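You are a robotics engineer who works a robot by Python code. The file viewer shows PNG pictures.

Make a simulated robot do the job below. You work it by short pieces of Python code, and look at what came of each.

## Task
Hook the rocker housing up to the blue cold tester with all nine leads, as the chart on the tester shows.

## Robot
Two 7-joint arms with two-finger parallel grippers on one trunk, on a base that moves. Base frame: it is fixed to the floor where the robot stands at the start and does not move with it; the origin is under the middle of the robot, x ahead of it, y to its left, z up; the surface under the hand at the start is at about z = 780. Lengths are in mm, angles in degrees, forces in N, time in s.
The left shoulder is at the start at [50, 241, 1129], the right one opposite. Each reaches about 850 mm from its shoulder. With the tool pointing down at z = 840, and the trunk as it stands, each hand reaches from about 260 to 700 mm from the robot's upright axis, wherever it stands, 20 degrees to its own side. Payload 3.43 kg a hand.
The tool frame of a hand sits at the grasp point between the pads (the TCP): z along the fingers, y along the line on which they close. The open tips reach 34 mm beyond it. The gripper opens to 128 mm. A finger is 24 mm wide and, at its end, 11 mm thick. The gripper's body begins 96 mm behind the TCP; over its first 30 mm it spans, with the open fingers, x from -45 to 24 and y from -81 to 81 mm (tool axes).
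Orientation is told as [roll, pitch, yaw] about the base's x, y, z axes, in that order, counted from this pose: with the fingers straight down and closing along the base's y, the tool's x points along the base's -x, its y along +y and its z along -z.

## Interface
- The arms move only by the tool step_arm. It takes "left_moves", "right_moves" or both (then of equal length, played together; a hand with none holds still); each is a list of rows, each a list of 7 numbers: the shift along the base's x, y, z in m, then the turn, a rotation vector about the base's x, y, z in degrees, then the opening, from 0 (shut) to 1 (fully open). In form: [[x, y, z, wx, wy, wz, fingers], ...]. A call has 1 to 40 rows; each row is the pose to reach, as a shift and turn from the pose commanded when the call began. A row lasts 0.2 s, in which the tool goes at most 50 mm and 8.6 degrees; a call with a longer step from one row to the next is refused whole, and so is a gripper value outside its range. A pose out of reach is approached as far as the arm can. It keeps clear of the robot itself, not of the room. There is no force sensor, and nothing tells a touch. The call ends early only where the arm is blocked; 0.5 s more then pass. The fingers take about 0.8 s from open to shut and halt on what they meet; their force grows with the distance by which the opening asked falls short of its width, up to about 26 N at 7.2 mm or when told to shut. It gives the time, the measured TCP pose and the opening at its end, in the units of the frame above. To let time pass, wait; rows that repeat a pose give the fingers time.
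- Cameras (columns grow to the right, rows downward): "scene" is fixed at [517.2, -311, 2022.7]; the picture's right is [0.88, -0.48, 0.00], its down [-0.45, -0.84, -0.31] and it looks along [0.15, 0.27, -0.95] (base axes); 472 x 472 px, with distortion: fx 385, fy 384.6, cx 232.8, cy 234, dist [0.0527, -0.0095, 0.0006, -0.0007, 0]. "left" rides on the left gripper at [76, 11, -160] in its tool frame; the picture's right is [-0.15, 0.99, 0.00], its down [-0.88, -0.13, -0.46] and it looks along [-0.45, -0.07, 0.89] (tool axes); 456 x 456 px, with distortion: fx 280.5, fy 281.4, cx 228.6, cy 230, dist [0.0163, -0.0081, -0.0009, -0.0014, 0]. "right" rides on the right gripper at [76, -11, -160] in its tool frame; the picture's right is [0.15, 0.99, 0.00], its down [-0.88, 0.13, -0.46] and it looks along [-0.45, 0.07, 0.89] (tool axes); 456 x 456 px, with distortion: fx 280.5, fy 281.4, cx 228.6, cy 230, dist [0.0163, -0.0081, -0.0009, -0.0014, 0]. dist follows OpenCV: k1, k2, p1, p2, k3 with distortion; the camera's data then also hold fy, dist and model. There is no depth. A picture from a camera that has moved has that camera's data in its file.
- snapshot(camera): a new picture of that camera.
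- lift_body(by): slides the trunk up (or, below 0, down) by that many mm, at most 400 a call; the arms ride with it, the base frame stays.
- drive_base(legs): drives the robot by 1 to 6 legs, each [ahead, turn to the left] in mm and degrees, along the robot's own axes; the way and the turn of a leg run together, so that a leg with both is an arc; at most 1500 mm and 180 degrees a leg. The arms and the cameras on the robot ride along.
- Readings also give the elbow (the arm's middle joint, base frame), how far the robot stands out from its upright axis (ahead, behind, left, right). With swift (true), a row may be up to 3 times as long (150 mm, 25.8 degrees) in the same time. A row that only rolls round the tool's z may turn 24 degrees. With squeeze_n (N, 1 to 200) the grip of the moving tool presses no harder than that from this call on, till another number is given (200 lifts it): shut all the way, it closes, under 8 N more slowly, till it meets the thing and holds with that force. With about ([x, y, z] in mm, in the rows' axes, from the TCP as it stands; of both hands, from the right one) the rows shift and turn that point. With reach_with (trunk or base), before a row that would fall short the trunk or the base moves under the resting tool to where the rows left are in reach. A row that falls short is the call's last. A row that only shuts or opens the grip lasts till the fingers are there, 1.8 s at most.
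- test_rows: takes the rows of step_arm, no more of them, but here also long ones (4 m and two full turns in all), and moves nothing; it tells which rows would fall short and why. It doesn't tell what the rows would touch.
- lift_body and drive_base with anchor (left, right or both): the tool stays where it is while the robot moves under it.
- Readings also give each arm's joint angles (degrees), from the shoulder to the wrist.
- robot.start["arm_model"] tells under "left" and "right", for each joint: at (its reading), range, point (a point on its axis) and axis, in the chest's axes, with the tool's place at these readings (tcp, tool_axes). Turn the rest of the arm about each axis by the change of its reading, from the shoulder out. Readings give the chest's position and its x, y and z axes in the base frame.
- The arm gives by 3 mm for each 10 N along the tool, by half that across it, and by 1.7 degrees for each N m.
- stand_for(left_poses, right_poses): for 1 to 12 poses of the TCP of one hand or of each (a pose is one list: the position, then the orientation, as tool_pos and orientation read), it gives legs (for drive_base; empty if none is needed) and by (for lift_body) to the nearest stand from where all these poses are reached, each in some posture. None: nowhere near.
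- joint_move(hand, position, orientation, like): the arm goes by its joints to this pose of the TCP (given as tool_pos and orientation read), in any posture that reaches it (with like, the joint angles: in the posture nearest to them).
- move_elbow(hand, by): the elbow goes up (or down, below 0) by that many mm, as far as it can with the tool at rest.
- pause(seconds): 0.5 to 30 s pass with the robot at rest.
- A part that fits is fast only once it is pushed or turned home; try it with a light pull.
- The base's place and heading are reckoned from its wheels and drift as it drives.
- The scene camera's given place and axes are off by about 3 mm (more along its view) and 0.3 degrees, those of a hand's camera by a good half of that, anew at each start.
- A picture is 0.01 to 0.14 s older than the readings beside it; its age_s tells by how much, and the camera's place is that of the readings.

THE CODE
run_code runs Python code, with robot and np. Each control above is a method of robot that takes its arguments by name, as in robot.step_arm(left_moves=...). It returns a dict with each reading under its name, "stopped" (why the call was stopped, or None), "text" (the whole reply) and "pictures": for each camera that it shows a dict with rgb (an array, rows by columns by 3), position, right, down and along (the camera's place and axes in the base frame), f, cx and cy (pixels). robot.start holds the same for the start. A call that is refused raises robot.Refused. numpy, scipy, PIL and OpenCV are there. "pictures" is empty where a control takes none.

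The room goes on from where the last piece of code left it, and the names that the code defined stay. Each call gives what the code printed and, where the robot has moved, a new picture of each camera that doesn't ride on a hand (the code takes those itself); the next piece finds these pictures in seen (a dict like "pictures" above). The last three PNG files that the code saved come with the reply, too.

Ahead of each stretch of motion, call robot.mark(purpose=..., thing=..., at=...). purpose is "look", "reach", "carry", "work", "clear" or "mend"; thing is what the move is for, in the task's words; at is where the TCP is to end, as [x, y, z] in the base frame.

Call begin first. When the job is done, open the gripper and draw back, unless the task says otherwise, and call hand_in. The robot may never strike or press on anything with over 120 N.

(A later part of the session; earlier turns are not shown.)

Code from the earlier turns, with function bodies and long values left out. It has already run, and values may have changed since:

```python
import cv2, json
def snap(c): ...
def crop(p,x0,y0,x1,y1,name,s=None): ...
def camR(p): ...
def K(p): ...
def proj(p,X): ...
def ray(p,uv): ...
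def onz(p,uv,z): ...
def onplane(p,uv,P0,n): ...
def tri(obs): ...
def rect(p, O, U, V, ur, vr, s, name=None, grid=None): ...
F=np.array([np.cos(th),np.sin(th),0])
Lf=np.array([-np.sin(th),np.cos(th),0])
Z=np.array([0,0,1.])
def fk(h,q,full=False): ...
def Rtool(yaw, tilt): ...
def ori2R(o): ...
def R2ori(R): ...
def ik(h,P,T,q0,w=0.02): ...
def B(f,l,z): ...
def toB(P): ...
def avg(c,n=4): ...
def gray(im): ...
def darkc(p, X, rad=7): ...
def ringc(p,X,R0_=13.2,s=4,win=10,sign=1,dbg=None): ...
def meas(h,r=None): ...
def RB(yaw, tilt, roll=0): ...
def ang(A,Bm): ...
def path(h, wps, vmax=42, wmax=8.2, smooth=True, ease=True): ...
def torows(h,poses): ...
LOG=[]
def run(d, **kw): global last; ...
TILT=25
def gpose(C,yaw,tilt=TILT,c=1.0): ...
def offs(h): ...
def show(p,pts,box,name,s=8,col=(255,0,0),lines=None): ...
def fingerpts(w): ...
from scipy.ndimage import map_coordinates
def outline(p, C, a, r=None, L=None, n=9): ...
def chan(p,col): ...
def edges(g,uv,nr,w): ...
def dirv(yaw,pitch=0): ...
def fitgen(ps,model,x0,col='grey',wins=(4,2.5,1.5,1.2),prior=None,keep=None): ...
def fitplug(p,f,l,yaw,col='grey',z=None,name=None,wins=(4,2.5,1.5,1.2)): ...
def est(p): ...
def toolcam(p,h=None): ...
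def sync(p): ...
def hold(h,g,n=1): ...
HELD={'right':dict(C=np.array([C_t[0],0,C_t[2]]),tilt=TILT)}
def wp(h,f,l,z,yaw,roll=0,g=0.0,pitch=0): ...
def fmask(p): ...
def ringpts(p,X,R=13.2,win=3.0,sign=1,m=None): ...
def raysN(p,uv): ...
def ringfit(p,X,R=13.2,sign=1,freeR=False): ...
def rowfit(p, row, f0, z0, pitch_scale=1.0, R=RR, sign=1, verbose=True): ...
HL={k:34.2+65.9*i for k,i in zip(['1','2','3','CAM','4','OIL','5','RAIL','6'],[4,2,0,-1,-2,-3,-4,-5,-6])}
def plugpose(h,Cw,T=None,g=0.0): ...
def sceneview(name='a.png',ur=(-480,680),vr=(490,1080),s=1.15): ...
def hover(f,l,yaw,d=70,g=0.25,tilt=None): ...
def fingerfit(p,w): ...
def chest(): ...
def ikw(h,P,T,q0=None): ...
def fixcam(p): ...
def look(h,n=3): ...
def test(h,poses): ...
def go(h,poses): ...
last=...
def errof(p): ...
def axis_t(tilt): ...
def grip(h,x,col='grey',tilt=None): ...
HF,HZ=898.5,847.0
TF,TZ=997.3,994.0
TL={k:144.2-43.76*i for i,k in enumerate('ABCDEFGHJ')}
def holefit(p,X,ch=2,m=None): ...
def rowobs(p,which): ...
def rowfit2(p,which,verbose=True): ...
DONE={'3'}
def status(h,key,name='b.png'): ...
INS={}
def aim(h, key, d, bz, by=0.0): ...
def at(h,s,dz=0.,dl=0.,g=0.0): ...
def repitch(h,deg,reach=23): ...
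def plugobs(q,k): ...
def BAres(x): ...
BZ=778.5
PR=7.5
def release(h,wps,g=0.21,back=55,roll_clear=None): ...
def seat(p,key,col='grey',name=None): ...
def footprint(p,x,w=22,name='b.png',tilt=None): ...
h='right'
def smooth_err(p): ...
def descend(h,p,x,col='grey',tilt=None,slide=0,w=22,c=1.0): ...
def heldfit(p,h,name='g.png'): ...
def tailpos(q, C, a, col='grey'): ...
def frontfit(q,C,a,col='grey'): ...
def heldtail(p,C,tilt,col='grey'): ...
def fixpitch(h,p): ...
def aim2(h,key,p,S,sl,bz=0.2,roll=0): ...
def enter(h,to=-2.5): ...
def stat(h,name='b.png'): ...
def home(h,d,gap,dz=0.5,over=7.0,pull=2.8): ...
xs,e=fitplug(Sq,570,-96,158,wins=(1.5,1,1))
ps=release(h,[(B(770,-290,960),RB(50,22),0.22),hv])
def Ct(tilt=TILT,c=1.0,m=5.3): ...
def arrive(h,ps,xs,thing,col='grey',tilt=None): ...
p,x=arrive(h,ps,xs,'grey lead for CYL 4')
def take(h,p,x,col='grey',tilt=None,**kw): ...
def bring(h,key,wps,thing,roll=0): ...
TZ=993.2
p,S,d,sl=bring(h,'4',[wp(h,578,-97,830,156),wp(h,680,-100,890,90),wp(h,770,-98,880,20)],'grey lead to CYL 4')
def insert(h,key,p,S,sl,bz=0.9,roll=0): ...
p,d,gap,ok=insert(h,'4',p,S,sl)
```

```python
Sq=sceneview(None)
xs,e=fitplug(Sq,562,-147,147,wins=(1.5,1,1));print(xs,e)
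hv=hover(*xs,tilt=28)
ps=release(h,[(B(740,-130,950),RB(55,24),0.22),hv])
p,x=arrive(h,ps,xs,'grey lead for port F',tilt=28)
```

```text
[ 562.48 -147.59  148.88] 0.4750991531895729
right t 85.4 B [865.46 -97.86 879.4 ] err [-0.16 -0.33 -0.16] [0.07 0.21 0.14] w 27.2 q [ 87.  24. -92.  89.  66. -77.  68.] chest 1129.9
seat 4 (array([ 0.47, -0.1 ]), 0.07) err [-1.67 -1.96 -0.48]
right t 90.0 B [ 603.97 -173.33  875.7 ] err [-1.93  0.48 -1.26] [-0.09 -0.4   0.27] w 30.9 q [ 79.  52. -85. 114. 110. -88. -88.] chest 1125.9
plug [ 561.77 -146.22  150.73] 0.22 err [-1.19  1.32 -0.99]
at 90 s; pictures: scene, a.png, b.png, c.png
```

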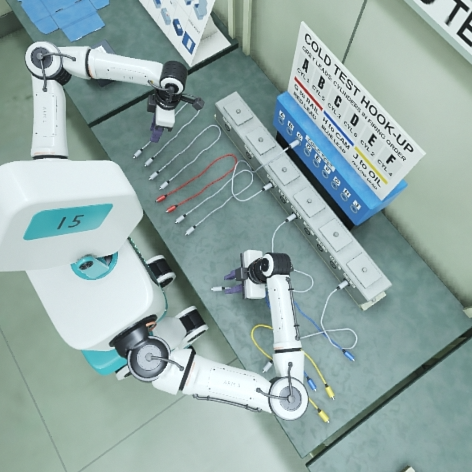

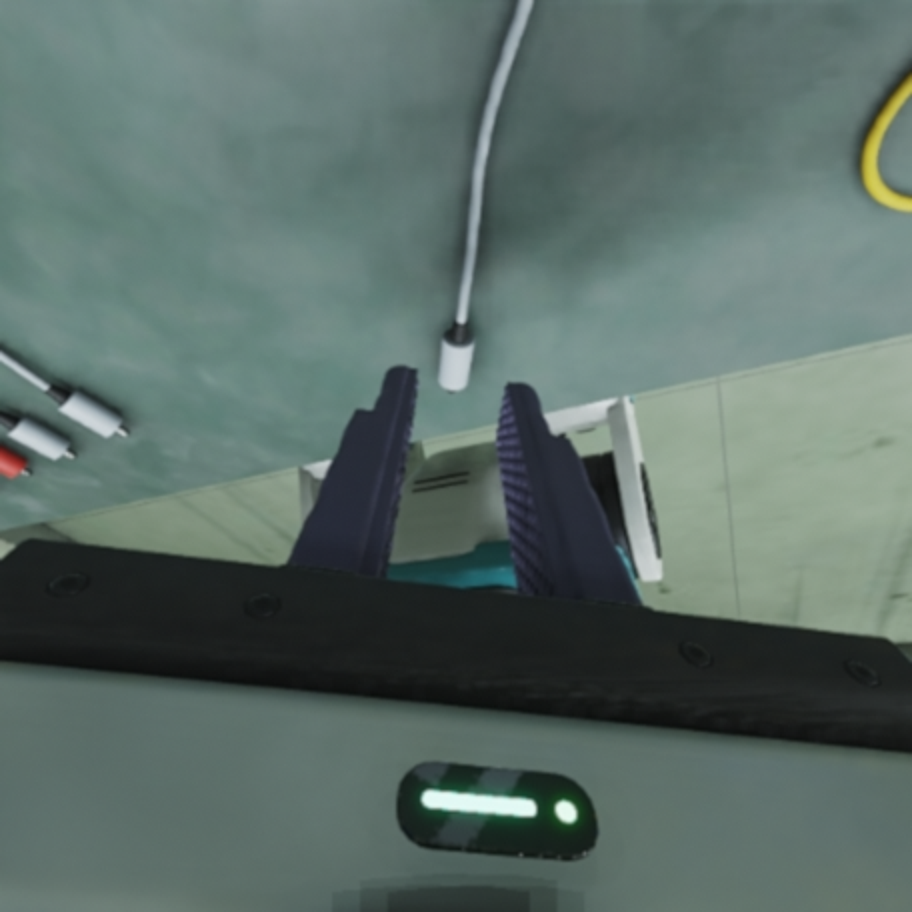

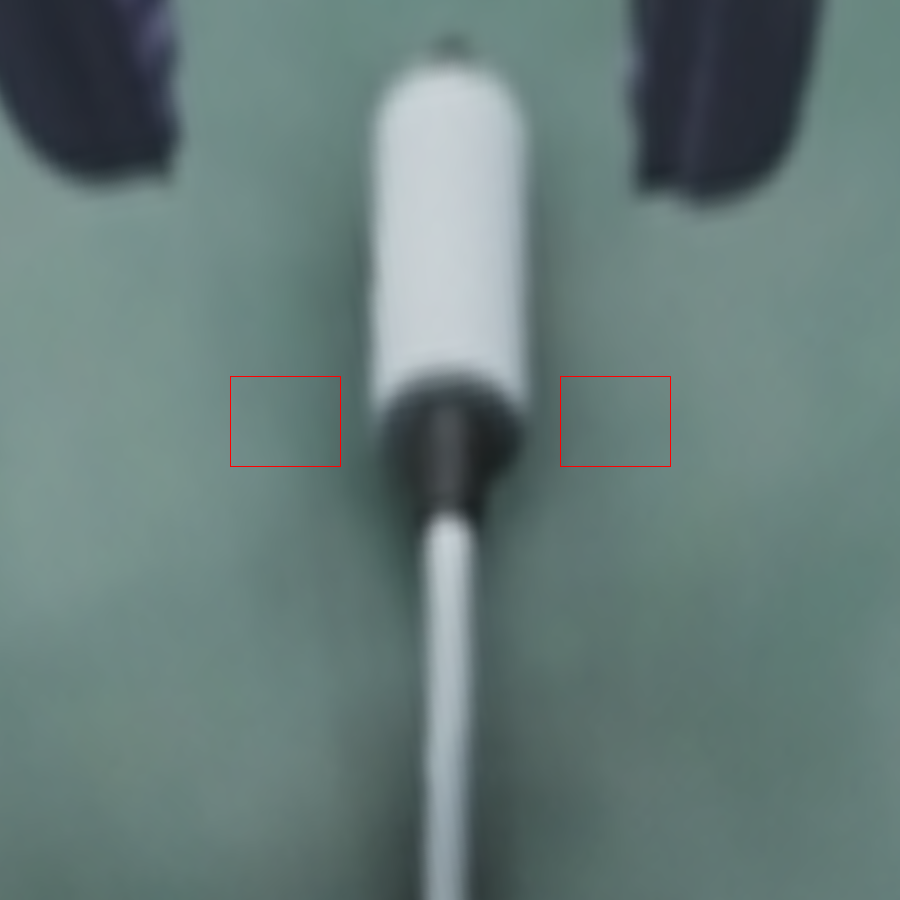

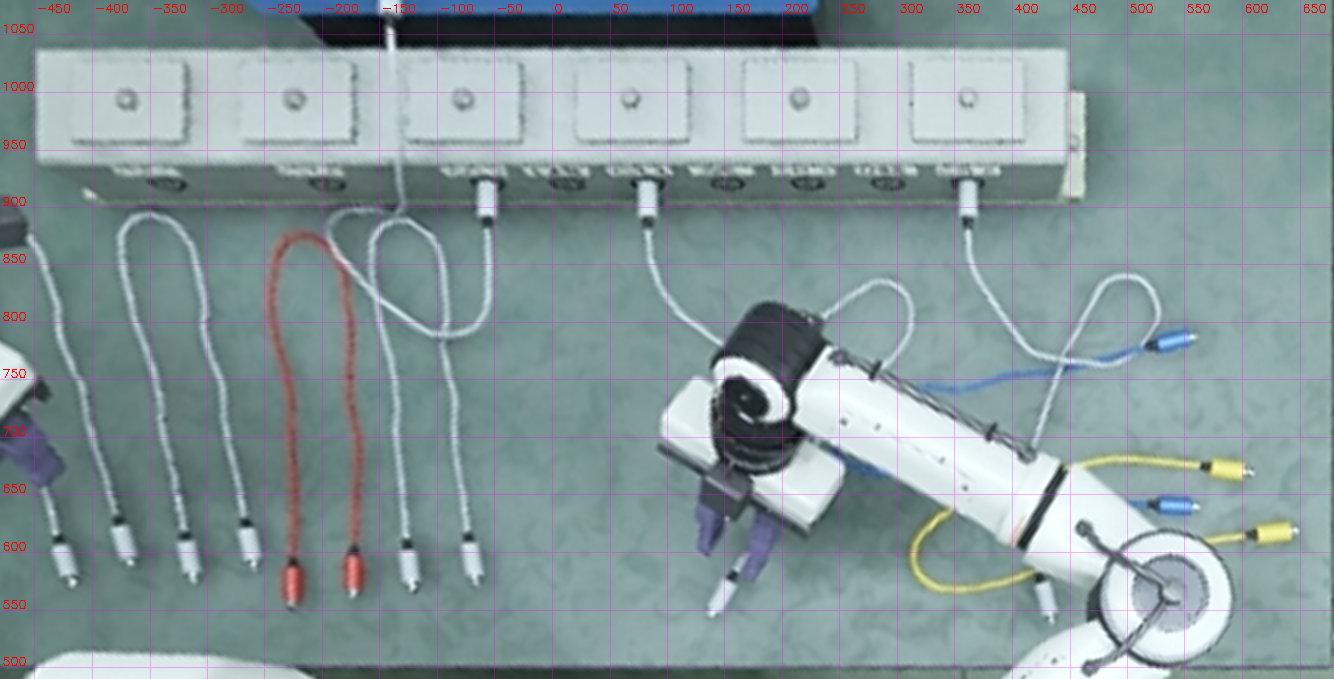

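```python
x2=take(h,p,x,tilt=28)
p,S,d,sl=bring(h,'F',[wp(h,574,-148,835,146),wp(h,680,-50,960,85),wp(h,800,-50,1030,25),wp(h,880,-72,1018,0)],'grey lead to port F')
```

```text
right t 91.2 B [ 575.6  -154.43  815.5 ] err [-2.17  1.65 -0.19] [-0.16 -0.37 -0.14] w 22.0 q [ 72.  50. -89. 116. 102. -82. -86.] chest 1126.0
plug [ 562.38 -147.28  150.63] 0.21 in tool [-0.95  0.34 33.4 ] want [-2.08  0.   34.12] corner over bench 0.98
right t 91.9 B [ 575.49 -154.52  815.5 ] err [-2.28  1.56 -0.19] [-0.16 -0.37 -0.14] w 13.2 q [ 72.  50. -89. 116. 102. -82. -86.] chest 1125.9
held {'C': array([-1.03,  0.  , 33.45]), 'tilt': 27.553687707044407, 'col': 'grey', 'dy': np.float64(0.6138582724882837)} before [-0.95  0.34 33.41] fit [0.09 0.61] 0.24
held [-1.1   0.   33.54] tilt 27.34 tail 23.5 nose margin 4.11
right t 96.8 B [ 949.72  -75.15 1024.1 ] err [ 0.8  -0.55  0.41] [-0.19  0.12 -0.19] w 13.2 q [103.  10. -93.  60.  80. -79.  51.] chest 1129.4
held [-1.1   0.   33.64] tilt 26.98 tail 23.5 nose margin 4.13
rowfit [ 1.81 -1.76  0.1   0.01  0.01] {'B': ([0.0, 0.0], 48), 'D': ([0.0, -0.02], 48), 'H': ([0.02, 0.03], 48), 'J': ([-0.02, -0.02], 48)}
socket [999.11 -76.36 993.3 ] FACE-socket [-19.12  -0.51   1.55] slip [-0.07  0.65] err [ 0.66 -2.11  0.46] [-0.2   0.   -0.09]
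at 97 s; pictures: scene, c.png, a.png, b.png
```

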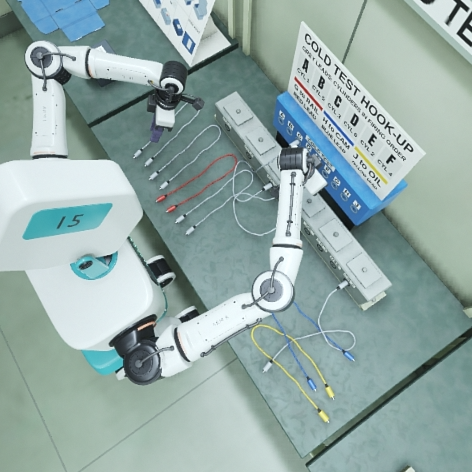

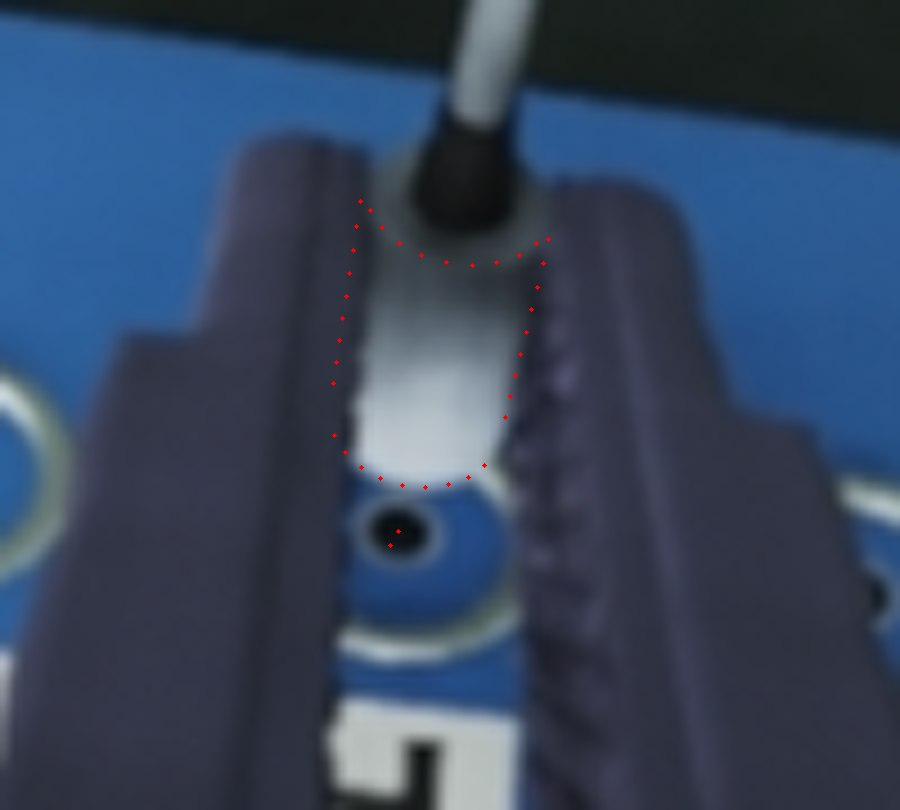

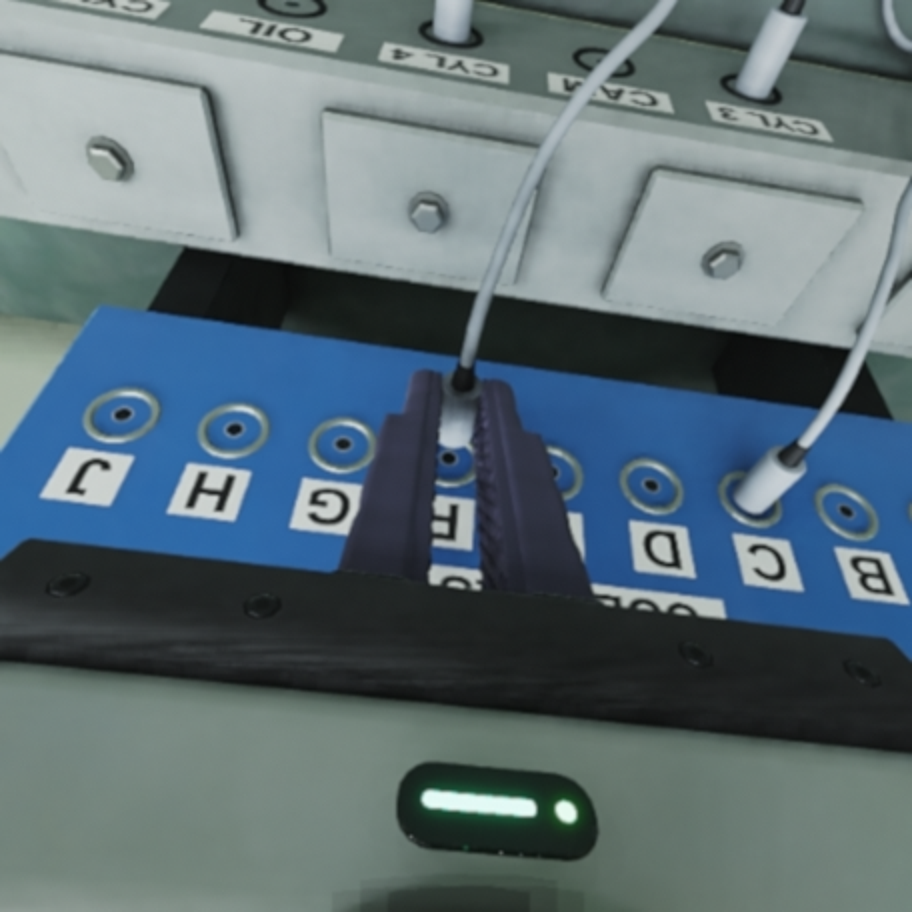

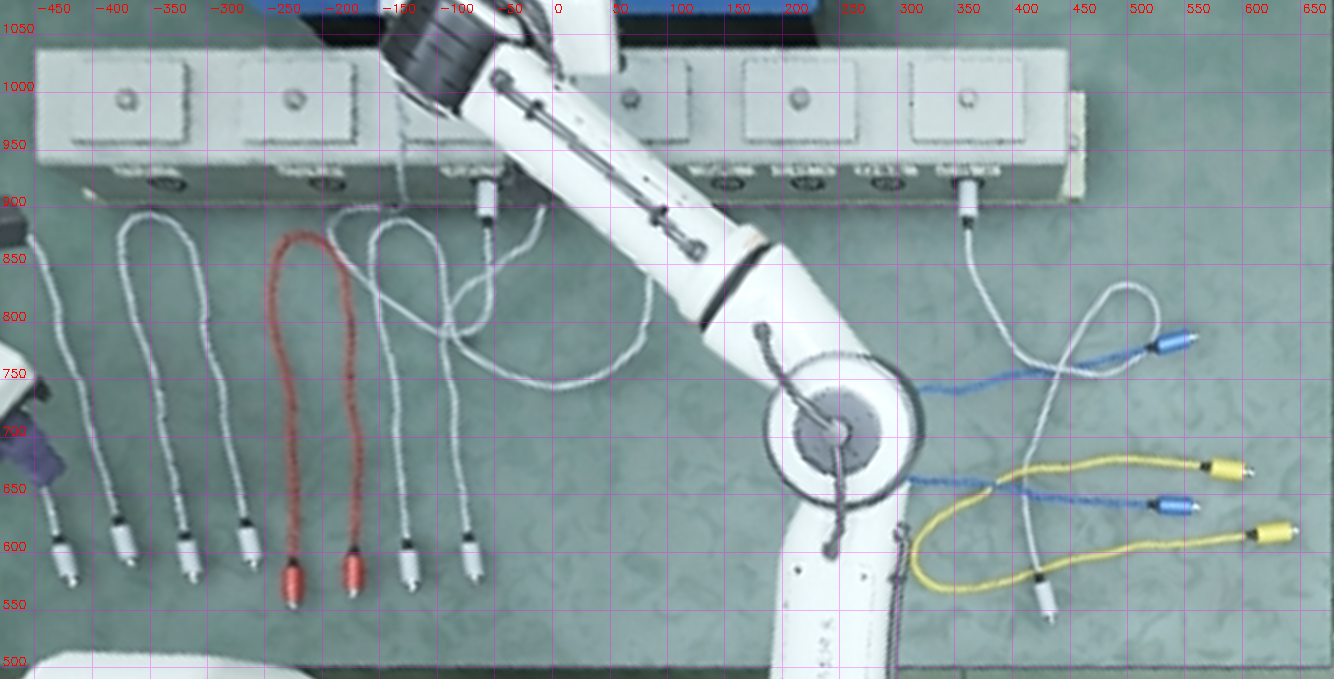

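```python
p,d,gap,ok=insert(h,'F',p,S,sl,bz=0.8)
```

```text
aim d [-19.12   0.14   1.55]
right t 98.5 B [ 962.5   -74.83 1023.  ] err [-3.21 -0.08 -0.13] [-0.44  0.84 -0.18] w 13.2 q [102.   7. -92.  52.  81. -79.  46.] chest 1128.9
rowfit [ 0.49 -1.26  0.66  0.03 -0.03] {'B': ([0.0, 0.0], 48), 'D': ([0.0, -0.02], 48), 'H': ([-0.02, 0.03], 48), 'J': ([0.03, -0.03], 48)}
socket [997.79 -75.86 993.85] FACE-socket [-6.68 -0.15  0.45] slip [0.3  0.56] err [-4.39 -0.9   1.11] [-0.55  0.84 -0.22]
   gap by picture -5.91 pitch change 1.86
right t 100.0 B [ 967.87  -74.32 1023.1 ] err [3.24 0.42 0.32] [-0.33 -0.35 -0.38] w 13.2 q [102.   7. -92.  53.  80. -78.  47.] chest 1128.4
rowfit [ 1.05 -1.44 -0.03  0.08 -0.01] {'B': ([0.01, -0.01], 48), 'D': ([-0.0, -0.0], 48), 'H': ([-0.02, 0.05], 48), 'J': ([0.02, -0.04], 48)}
socket [998.37 -76.04 993.17] FACE-socket [-1.06 -0.17  0.33] slip [0.24 0.6 ] err [ 2.32 -1.14  0.1 ] [-0.31 -0.22 -0.29]
   gap by picture -0.47 pitch change 2.08
at 100 s; pictures: scene, b.png
```

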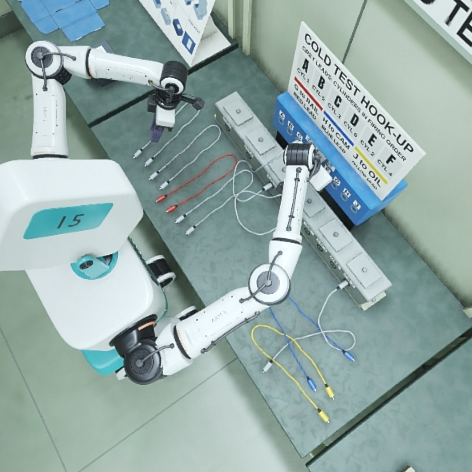

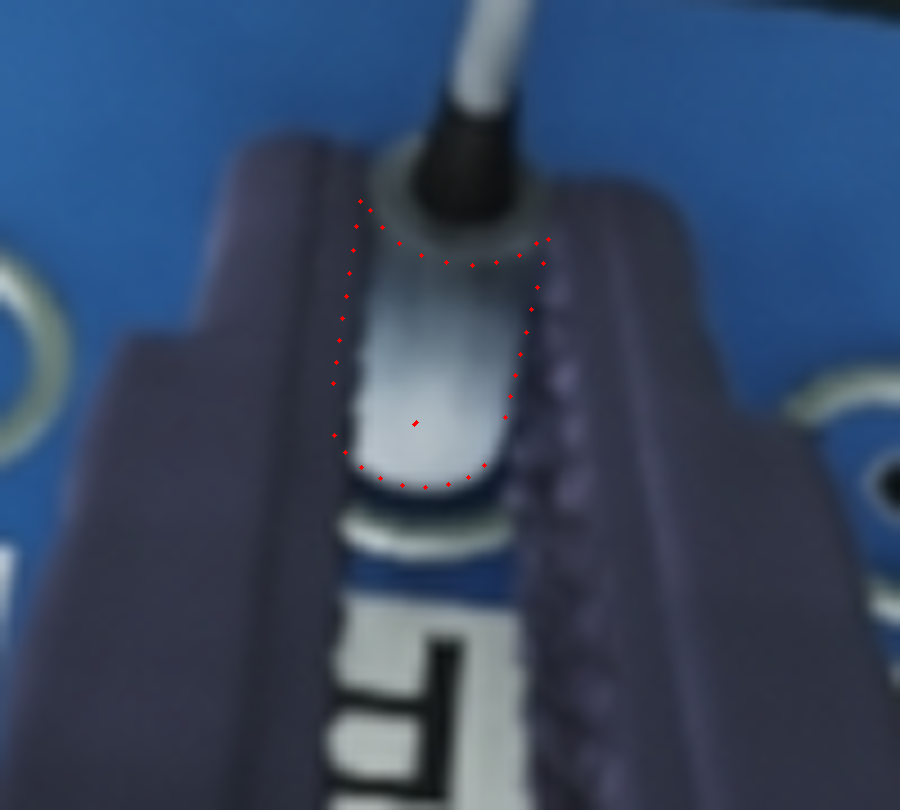

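```python
Sq=sceneview(None)
xs,e=fitplug(Sq,641,-538,-92,col='blue',wins=(1.5,1,1));print(xs,e)
hv=hover(*xs)
ps=release(h,[(B(800,-260,1030),RB(-35,26),0.22),hv])
p,x=arrive(h,ps,xs,'blue lead',col='blue')
```

```text
[ 640.76 -541.08  -87.17] 0.6348393601796499
right t 100.9 B [ 963.29  -73.9  1021.6 ] err [-1.34  0.85 -1.18] [-0.19  0.16 -0.09] w 27.3 q [102.   8. -92.  54.  80. -78.  47.] chest 1129.5
seat F (array([-0.56, -0.01]), 0.05) err [-2.02  0.26 -1.1 ]
right t 105.0 B [ 637.65 -493.41  879.2 ] err [-0.83  1.59  0.37] [ 0.31 -0.05  0.21] w 31.4 q [  98.   85. -106.  122.   66.  -97.  124.] chest 1130.5
plug [ 638.46 -540.3   -92.96] 0.26 err [-2.91  1.49  0.41]
at 105 s; pictures: scene, a.png, b.png, c.png
```

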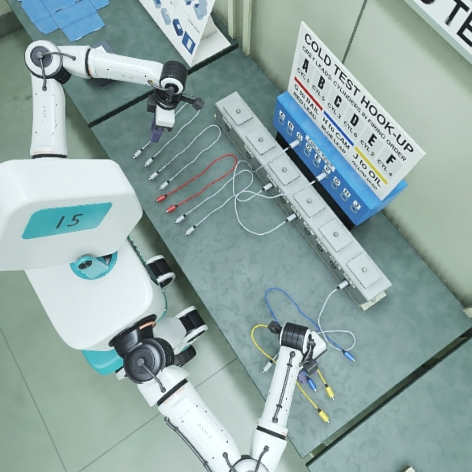

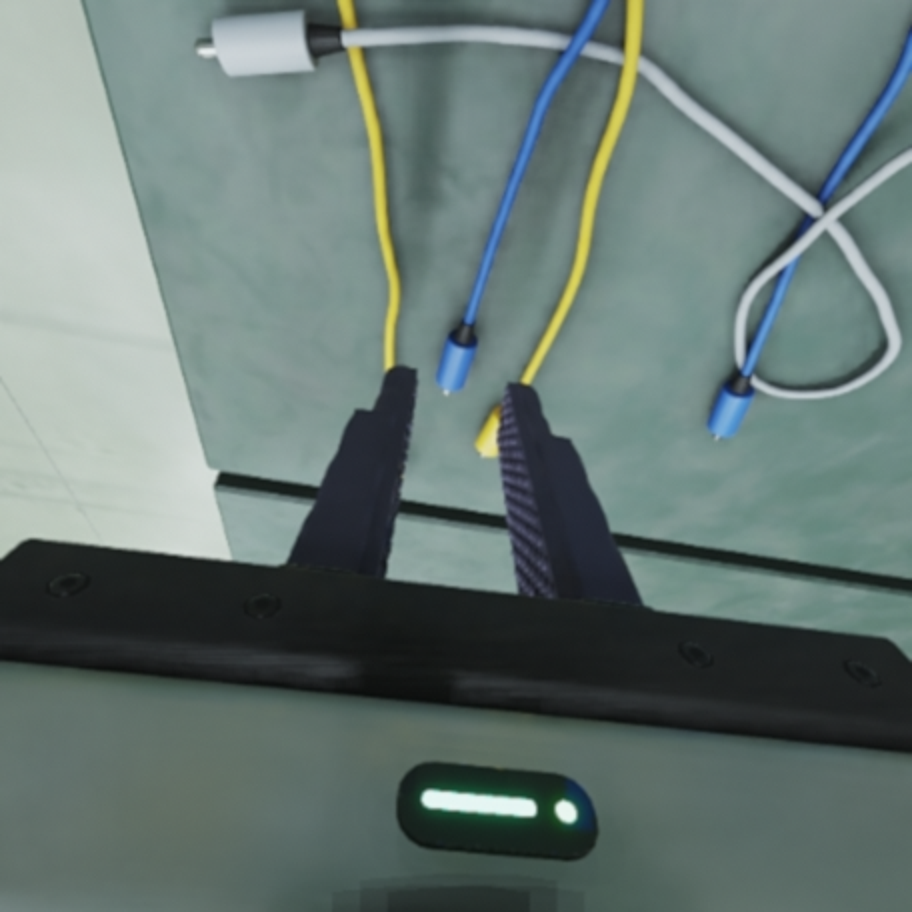

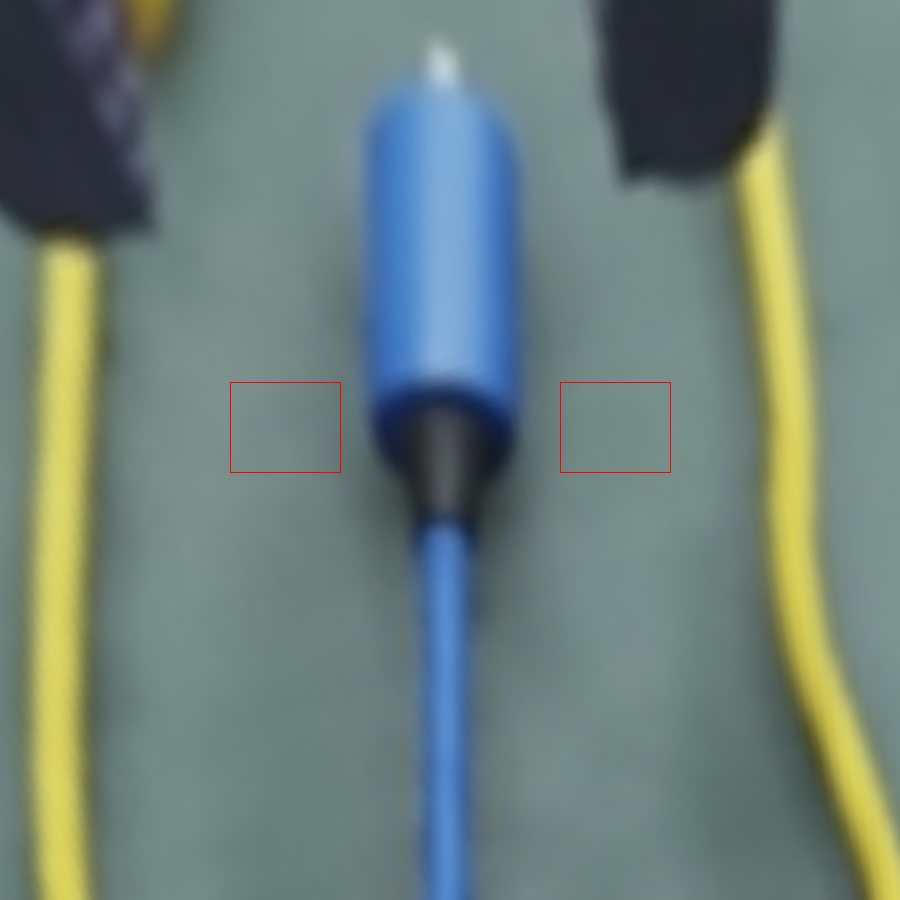

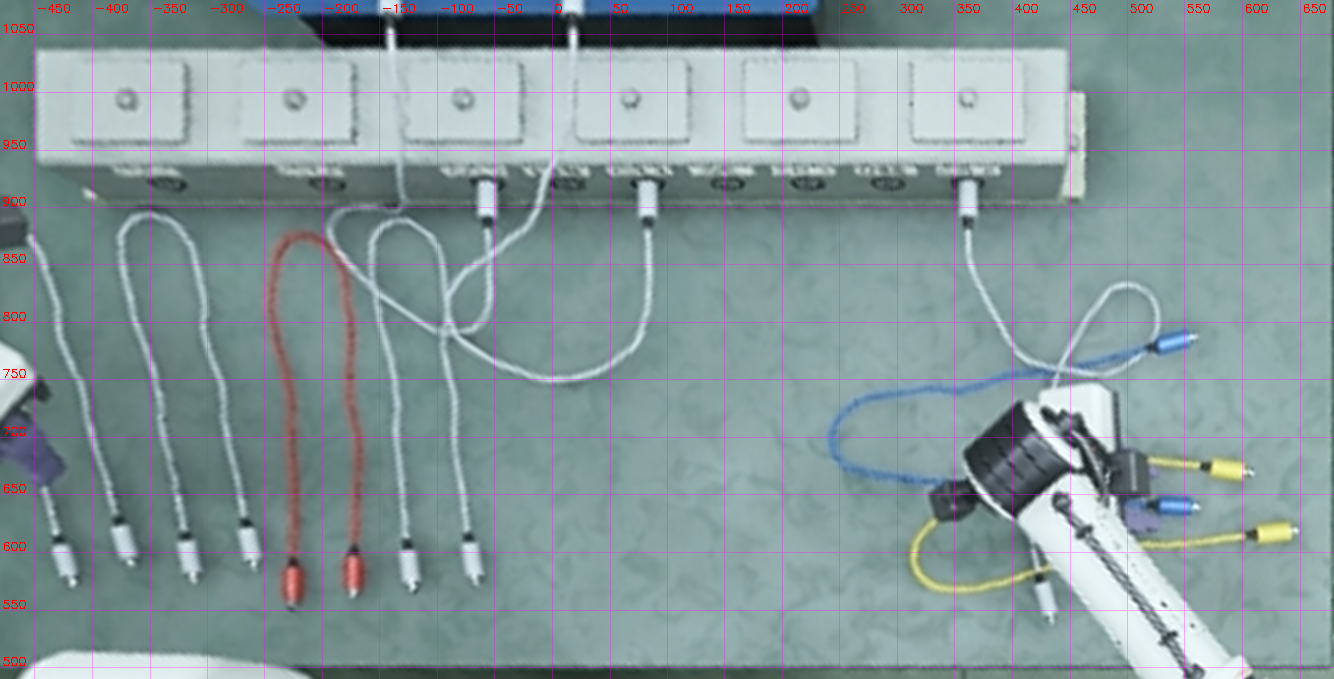

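```python
def chan(p,col):
    im=p['rgb'].astype(np.float32);R,G,Bc=im[...,0],im[...,1],im[...,2]
    return {'grey':(R+Bc)/2,'red':R-0.3*G,'blue':Bc-0.45*G,'blueT':(R+G)/2,'yellow':(R+G)/2-0.2*Bc}[col]
x,e=fitplug(p,*x,col='blue',name='c.png');C=B(x[0],x[1],BZ+PR);a=dirv(x[2]);print(x,e,tailpos(p,C+a*frontfit(p,C,a,'blue'),a,'blue'))
x2=take(h,p,x,col='blue')
ps=path(h,[wp(h,642,-532,835,-90),wp(h,700,-380,920,-60),wp(h,770,-140,915,-15),wp(h,822,-52,868,0)])
robot.mark(purpose='carry',thing='blue lead to CAM',at=[float(v) for v in wp(h,HF-14,HL['CAM'],HZ,0)[0]])
go(h,ps)
p=look(h);fixpitch(h,p);crop(p,0,0,456,456,'a.png',2);Sq=sceneview('b.png');crop(p,150,130,330,310,'c.png',5)
```

```text
[ 638.63 -540.56  -92.42] 0.40015762998663995 24.350000000000104
right t 106.2 B [ 641.02 -524.25  817.2 ] err [-0.54  0.53  1.39] [ 0.19  0.19 -0.09] w 22.2 q [  90.   83. -109.  113.   62.  -87.  128.] chest 1130.6
plug [ 639.62 -541.19  -92.39] 0.36 in tool [-2.96  0.03 34.73] want [-2.58  0.   33.62] corner over bench 1.9
right t 107.0 B [ 641.11 -524.26  817.1 ] err [-0.44  0.52  1.29] [ 0.19  0.19 -0.09] w 14.0 q [  90.   83. -109.  113.   62.  -87.  128.] chest 1130.5
held {'C': array([-3.54,  0.  , 35.  ]), 'tilt': 24.715454227199707, 'col': 'blue', 'dy': np.float64(0.7367602403844107)} before [-2.97  0.03 34.73] fit [0.63 0.74] 0.15
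held [-3.72  0.   35.4 ] tilt 23.5 tail 23.5 nose margin 6.96
right t 110.6 B [802.08 -52.51 899.8 ] err [-2.4  -0.51  0.82] [-0.13  0.39  0.06] w 14.0 q [  96.   20. -100.   99.   72.  -78.   83.] chest 1128.8
held [-3.73  0.   35.41] tilt 23.5 tail 23.5 nose margin 6.97
at 112 s; pictures: scene, a.png, b.png, c.png
```

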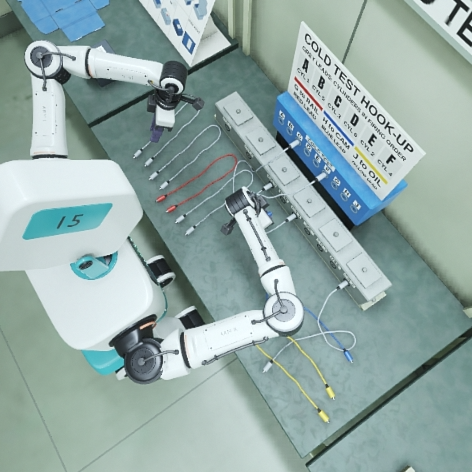

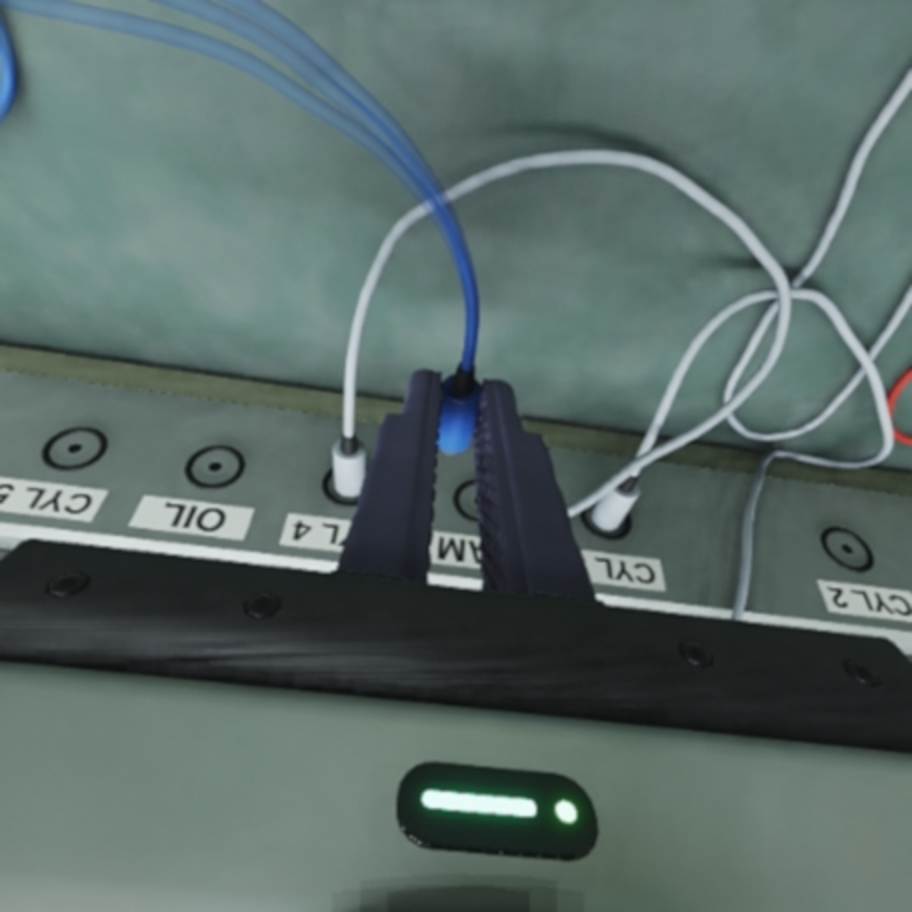

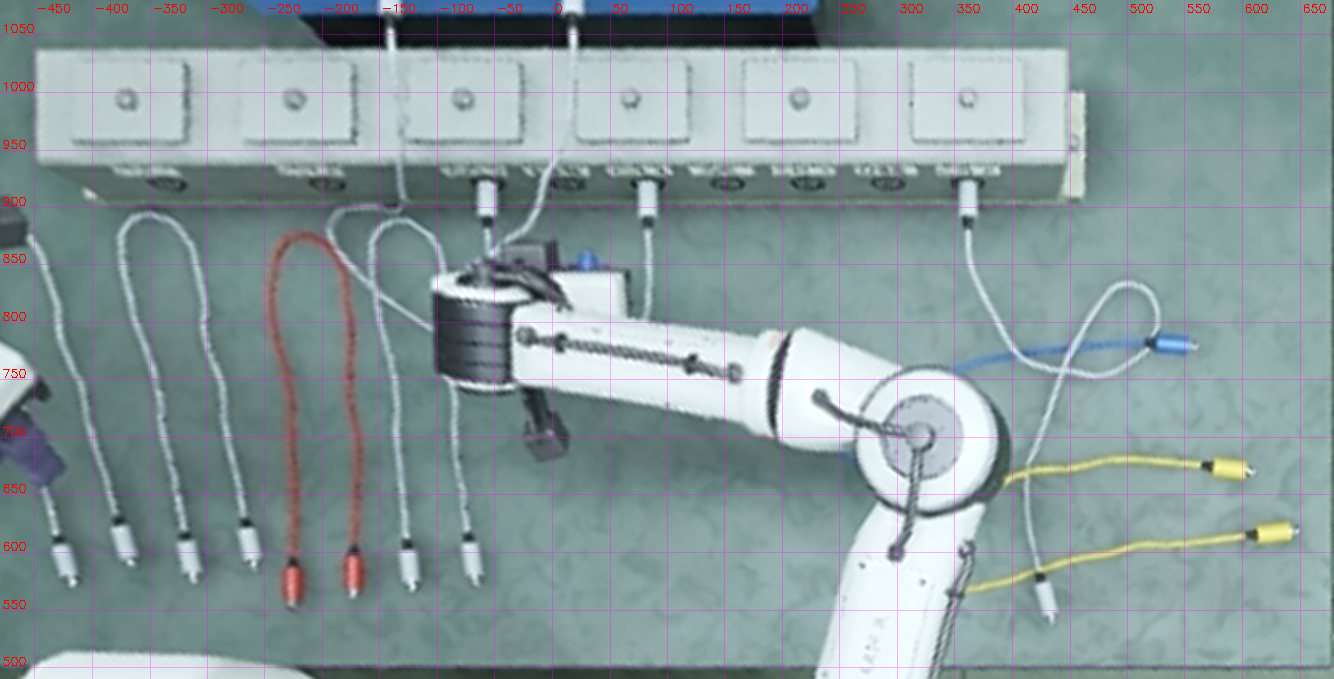

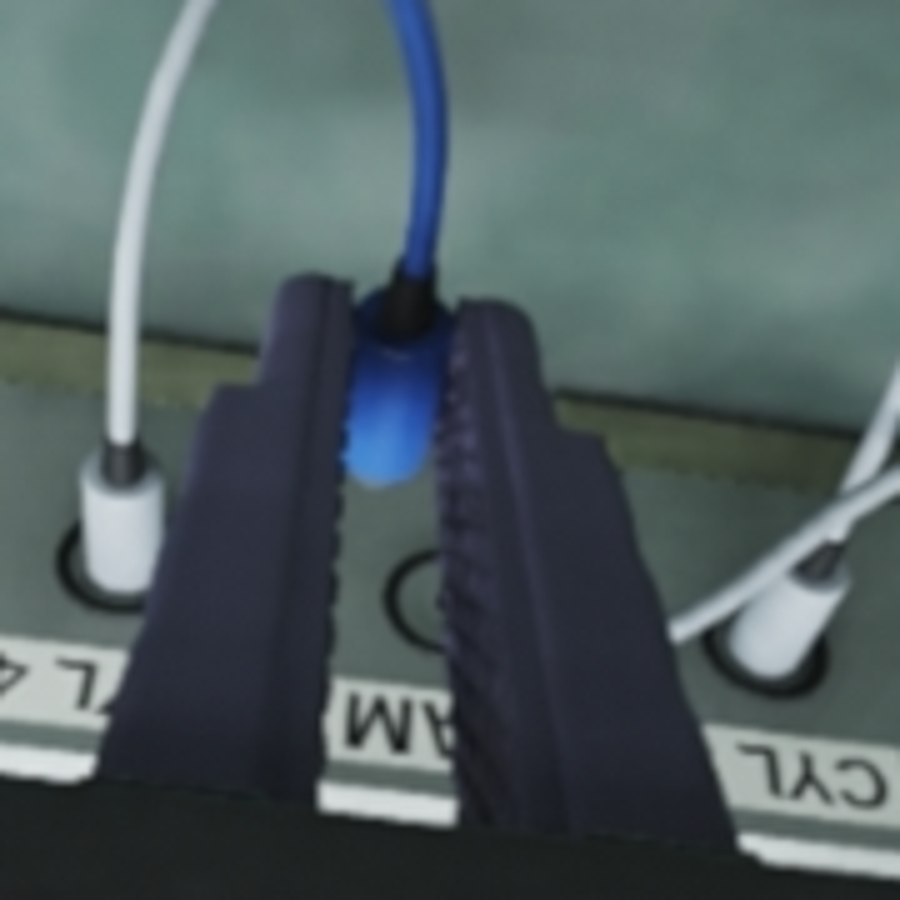

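```python
TAIL0={'grey':23.6,'blue':24.35,'blueT':24.0,'red':24.0,'yellow':24.0}
def fixpitch(h,p):
    H=HELD[h];q=toolcam(p);col=H.get('col','grey')
    for it in range(3):
        a=axis_t(H['tilt']);H['C']=H['C']+a*frontfit(q,H['C'],a,col)
        t=tailpos(q,H['C'],a,col);th_=np.degrees((TAIL0[col]-t)/40)
        Fc=H['C']+a*14;H['tilt']=float(H['tilt']+np.clip(th_,-2,2));H['C']=Fc-axis_t(H['tilt'])*14
    a=axis_t(H['tilt']);H['C']=H['C']+a*frontfit(q,H['C'],a,col)
    print('held',H['C'],'tilt',round(H['tilt'],2),'tail',round(t,2),'nose margin',round(float((H['C']+a*14-np.array([-12,0,34]))@a),2))
def stat(h,name='b.png'):
    p,S,d,sl=status(h,INS[h]['key'],name);H=HELD[h];col=H.get('col','grey')
    t=heldtail(p,H['C'],H['tilt'],col)
    gap=(d@F)+sl[0]+(d[2]-(0.33 if INS[h]['key'] in HL else 0))*np.tan(np.radians(22+H['tilt']))
    print('   gap by picture',round(gap,2),'pitch change',round(np.degrees((t-TAIL0[col])/40),2))
    return p,d,gap
fixpitch(h,p)
ps=path(h,[wp(h,848,-38,850,0),wp(h,HF-32,HL['CAM'],HZ+1.4,0)],vmax=25)
go(h,ps)
p=look(h);fixpitch(h,p);p,S,d,sl=status(h,'CAM','c.png');crop(p,0,0,456,456,'a.png',2)
```

```text
held [-3.69  0.   34.93] tilt 25.22 tail 24.3 nose margin 6.88
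right t 116.5 B [846.62 -31.44 877.  ] err [-1.66  0.26 -1.43] [-0.12  0.31  0.06] w 14.0 q [  93.   14. -100.   87.   69.  -74.   78.] chest 1128.8
held [-3.45  0.   34.66] tilt 25.79 tail 24.3 nose margin 6.59
rowfit [ 0.94  1.02 -0.03  0.02  0.04] {'2': ([0.01, -0.01], 33), 'OIL': ([-0.01, 0.0], 48)}
socket [899.44 -30.68 846.98] FACE-socket [-21.59  -0.83   0.43] slip [-0.06  0.71] err [-2.2   0.2  -0.86] [-0.1   0.22  0.06]
at 116 s; pictures: scene, c.png, a.png
```

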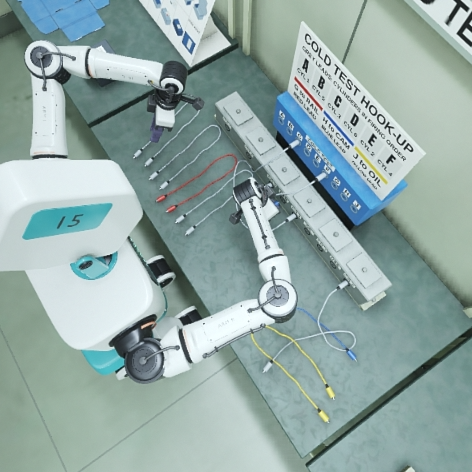

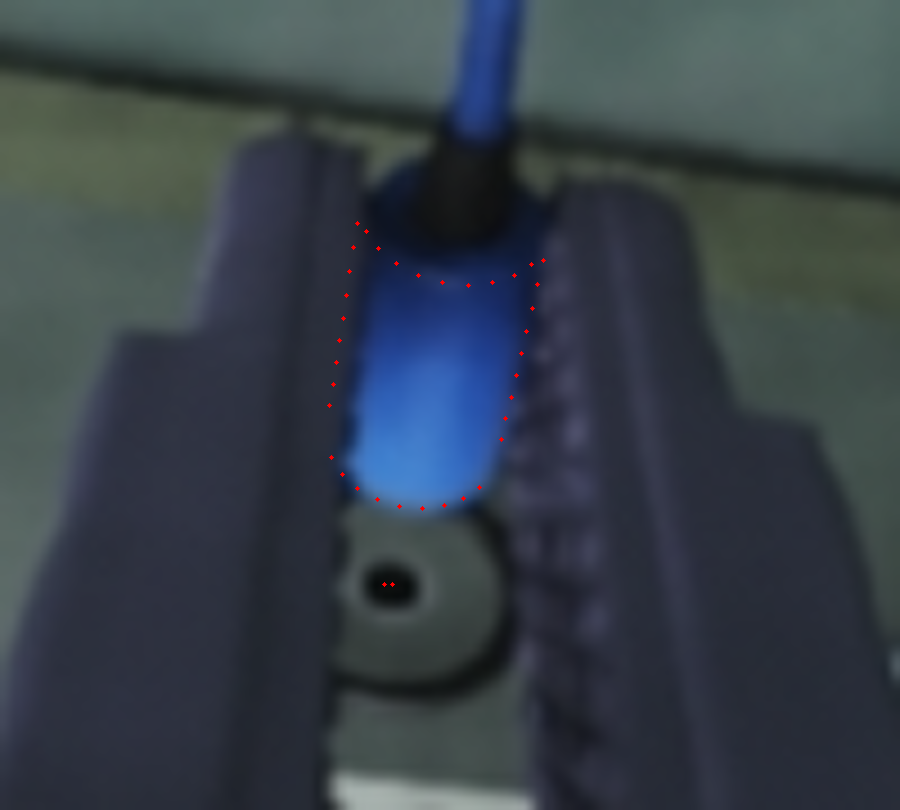

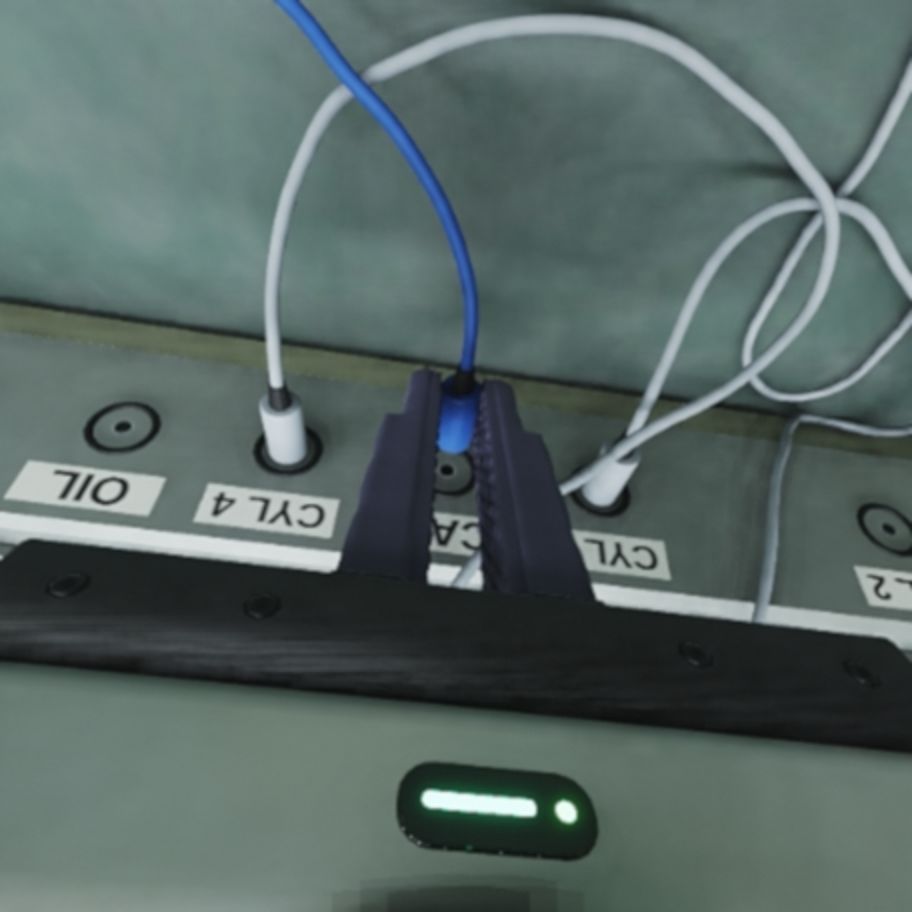

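```python
p,d,gap,ok=insert(h,'CAM',p,S,sl,bz=1.1)
```

```text
aim d [-21.59  -0.12   0.1 ]
right t 117.8 B [861.73 -31.94 877.8 ] err [-5.34 -0.35 -1.31] [-0.26  0.87 -0.19] w 14.0 q [  94.   12. -102.   82.   71.  -72.   75.] chest 1122.6
rowfit [-0.44  0.54 -0.21  0.01  0.03] {'OIL': ([-0.0, 0.01], 48)}
socket [898.06 -31.16 846.8 ] FACE-socket [-4.91 -0.71  0.29] slip [-0.01  0.59] err [-5.6  -0.24 -1.79] [-0.17  0.93 -0.02]
   gap by picture -4.96 pitch change 0.14
right t 119.2 B [867.81 -30.29 877.6 ] err [ 0.99  1.29 -0.51] [-0.05  0.49 -0.  ] w 14.0 q [  94.   12. -101.   82.   70.  -72.   75.] chest 1123.2
rowfit [ 1.53  1.22  0.14 -0.04 -0.02] {'OIL': ([-0.01, -0.01], 48)}
socket [900.03 -30.48 847.13] FACE-socket [-0.86 -0.08  1.16] slip [-0.07  0.59] err [0.35 0.97 0.1 ] [-0.03  0.37  0.1 ]
   gap by picture -0.02 pitch change 0.0
at 119 s; pictures: scene, b.png
```

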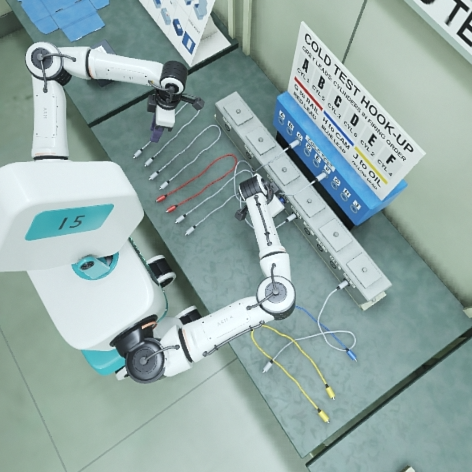

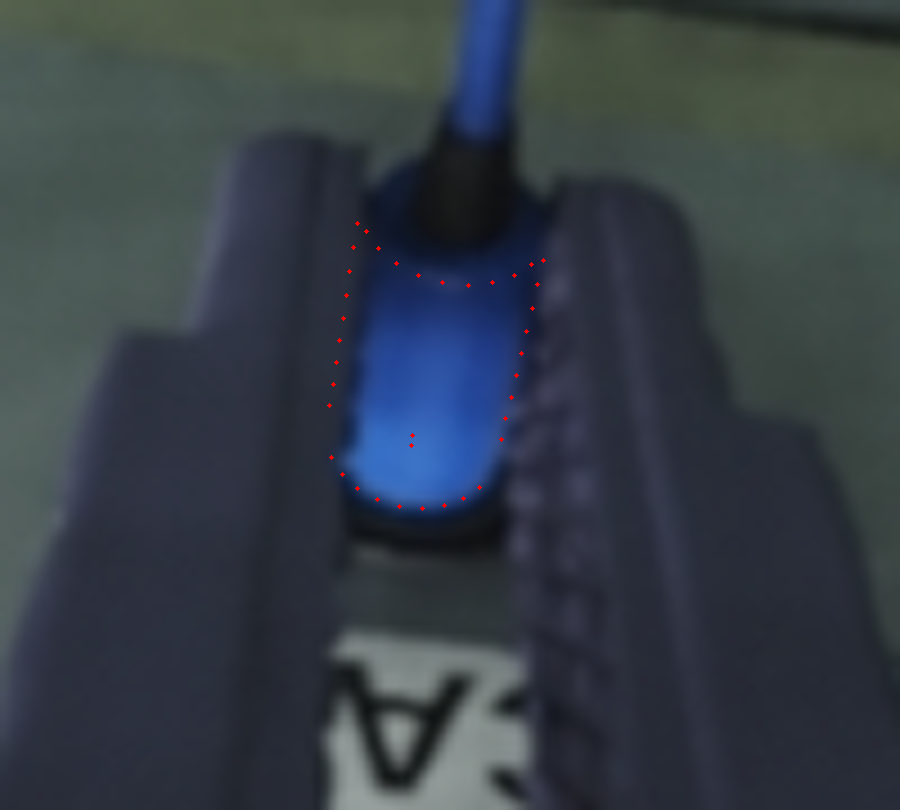

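```python
LS=3
def labgeo(k): return ((28,12.5,30.5) if k in HL else (15.5,13,30))
def labpatch(p,k,S,m,ex=0):
    hw,hh,dz=labgeo(k);us=np.arange(-hw-ex,hw+ex+.01,1/LS);vs=np.arange(-hh-ex,hh+ex+.01,1/LS)
    uv=proj(p,S+Z*dz+us[None,:,None]*Lf+vs[:,None,None]*Z)
    ok=(uv.min(-1)>2)&(uv.max(-1)<453);c=np.clip(uv.round().astype(int),0,455);ok&=m[c[...,1],c[...,0]]==0
    v=map_coordinates(p['rgb'][...,0].astype(np.float32),[uv[...,1],uv[...,0]],order=3,mode='nearest')
    return v,ok
def dmask(p): return cv2.dilate(fmask(p),np.ones((3,3),np.uint8))
LABREF={}
DONE_now=set(DONE)
def addref(p,which,keys,done):
    global DONE
    DONE=set(done);g=rowfit2(p,which,verbose=False);DONE=set(DONE_now);m=dmask(p)
    for k in keys:
        v,ok=labpatch(p,k,g(k),m)
        if ok.mean()>0.6:LABREF.setdefault(k,[]).append((v,ok,toB(p['position'])[1]-toB(g(k))[1]))
for i,q in enumerate(LOG):
    if i>23:print(i,q['hand'],q['w'],toB(q['position']).round(),list(q.get('obs',{})),end=' | ')
```

```text
24 left 27.4 [ 836.   67. 1140.] ['A', 'E', 'F', 'G'] | 25 left 27.4 [ 766.  256. 1118.] [] | 26 right 31.5 [ 755. -442.  992.] [] | 27 right 21.7 [ 720. -442.  928.] [] | 28 right 13.6 [ 719. -442.  928.] [] | 29 right 13.6 [ 719. -442.  928.] [] | 30 right 13.6 [ 716. -374.  988.] ['OIL', '5', 'RAIL'] | 31 right 13.6 [ 726. -372.  984.] ['5', 'RAIL'] | 32 right 13.6 [ 730. -372.  982.] ['5', 'RAIL'] | 33 right 26.7 [ 728. -372.  984.] ['5', 'RAIL'] | 34 right 32.2 [ 739. -148.  991.] [] | 35 right 21.6 [ 715. -134.  929.] [] | 36 right 13.6 [ 714. -133.  930.] [] | 37 right 13.6 [ 716. -109.  992.] [] | 38 right 13.6 [ 716. -109.  992.] ['CAM', 'OIL', '5'] | 39 right 13.6 [ 731. -108.  996.] ['CAM', 'OIL', '5'] | 40 right 13.6 [ 735. -109.  994.] ['CAM', 'OIL', '5'] | 41 right 27.2 [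 732. -111.  995.] ['CAM', 'OIL', '5'] | 42 right 30.9 [ 730. -235.  982.] [] | 43 right 22.0 [ 704. -214.  921.] [] | 44 right 13.2 [ 704. -214.  921.] [] | 45 right 13.2 [ 810.  -87. 1131.] [] | 46 right 13.2 [ 810.  -87. 1131.] ['B', 'D', 'H', 'J'] | 47 right 13.2 [ 824.  -85. 1134.] ['B', 'D', 'H', 'J'] | 48 right 13.2 [ 828.  -85. 1130.] ['B', 'D', 'H', 'J'] | 49 right 27.3 [ 824.  -85. 1129.] ['B', 'D', 'H', 'J'] | 50 right 31.4 [ 617. -360.  992.] [] | 51 right 22.2 [ 636. -389.  929.] [] | 52 right 14.0 [ 635. -389.  930.] [] | 53 right 14.0 [ 670.  -64. 1016.] [] | 54 right 14.0 [711. -42. 990.] [] | 55 right 14.0 [711. -42. 990.] ['2', 'OIL'] | 56 right 14.0 [727. -43. 990.] ['OIL'] | 57 right 14.0 [731. -42. 989.] ['OIL'] |
at 119 s; pictures: none, as the robot has not moved
```

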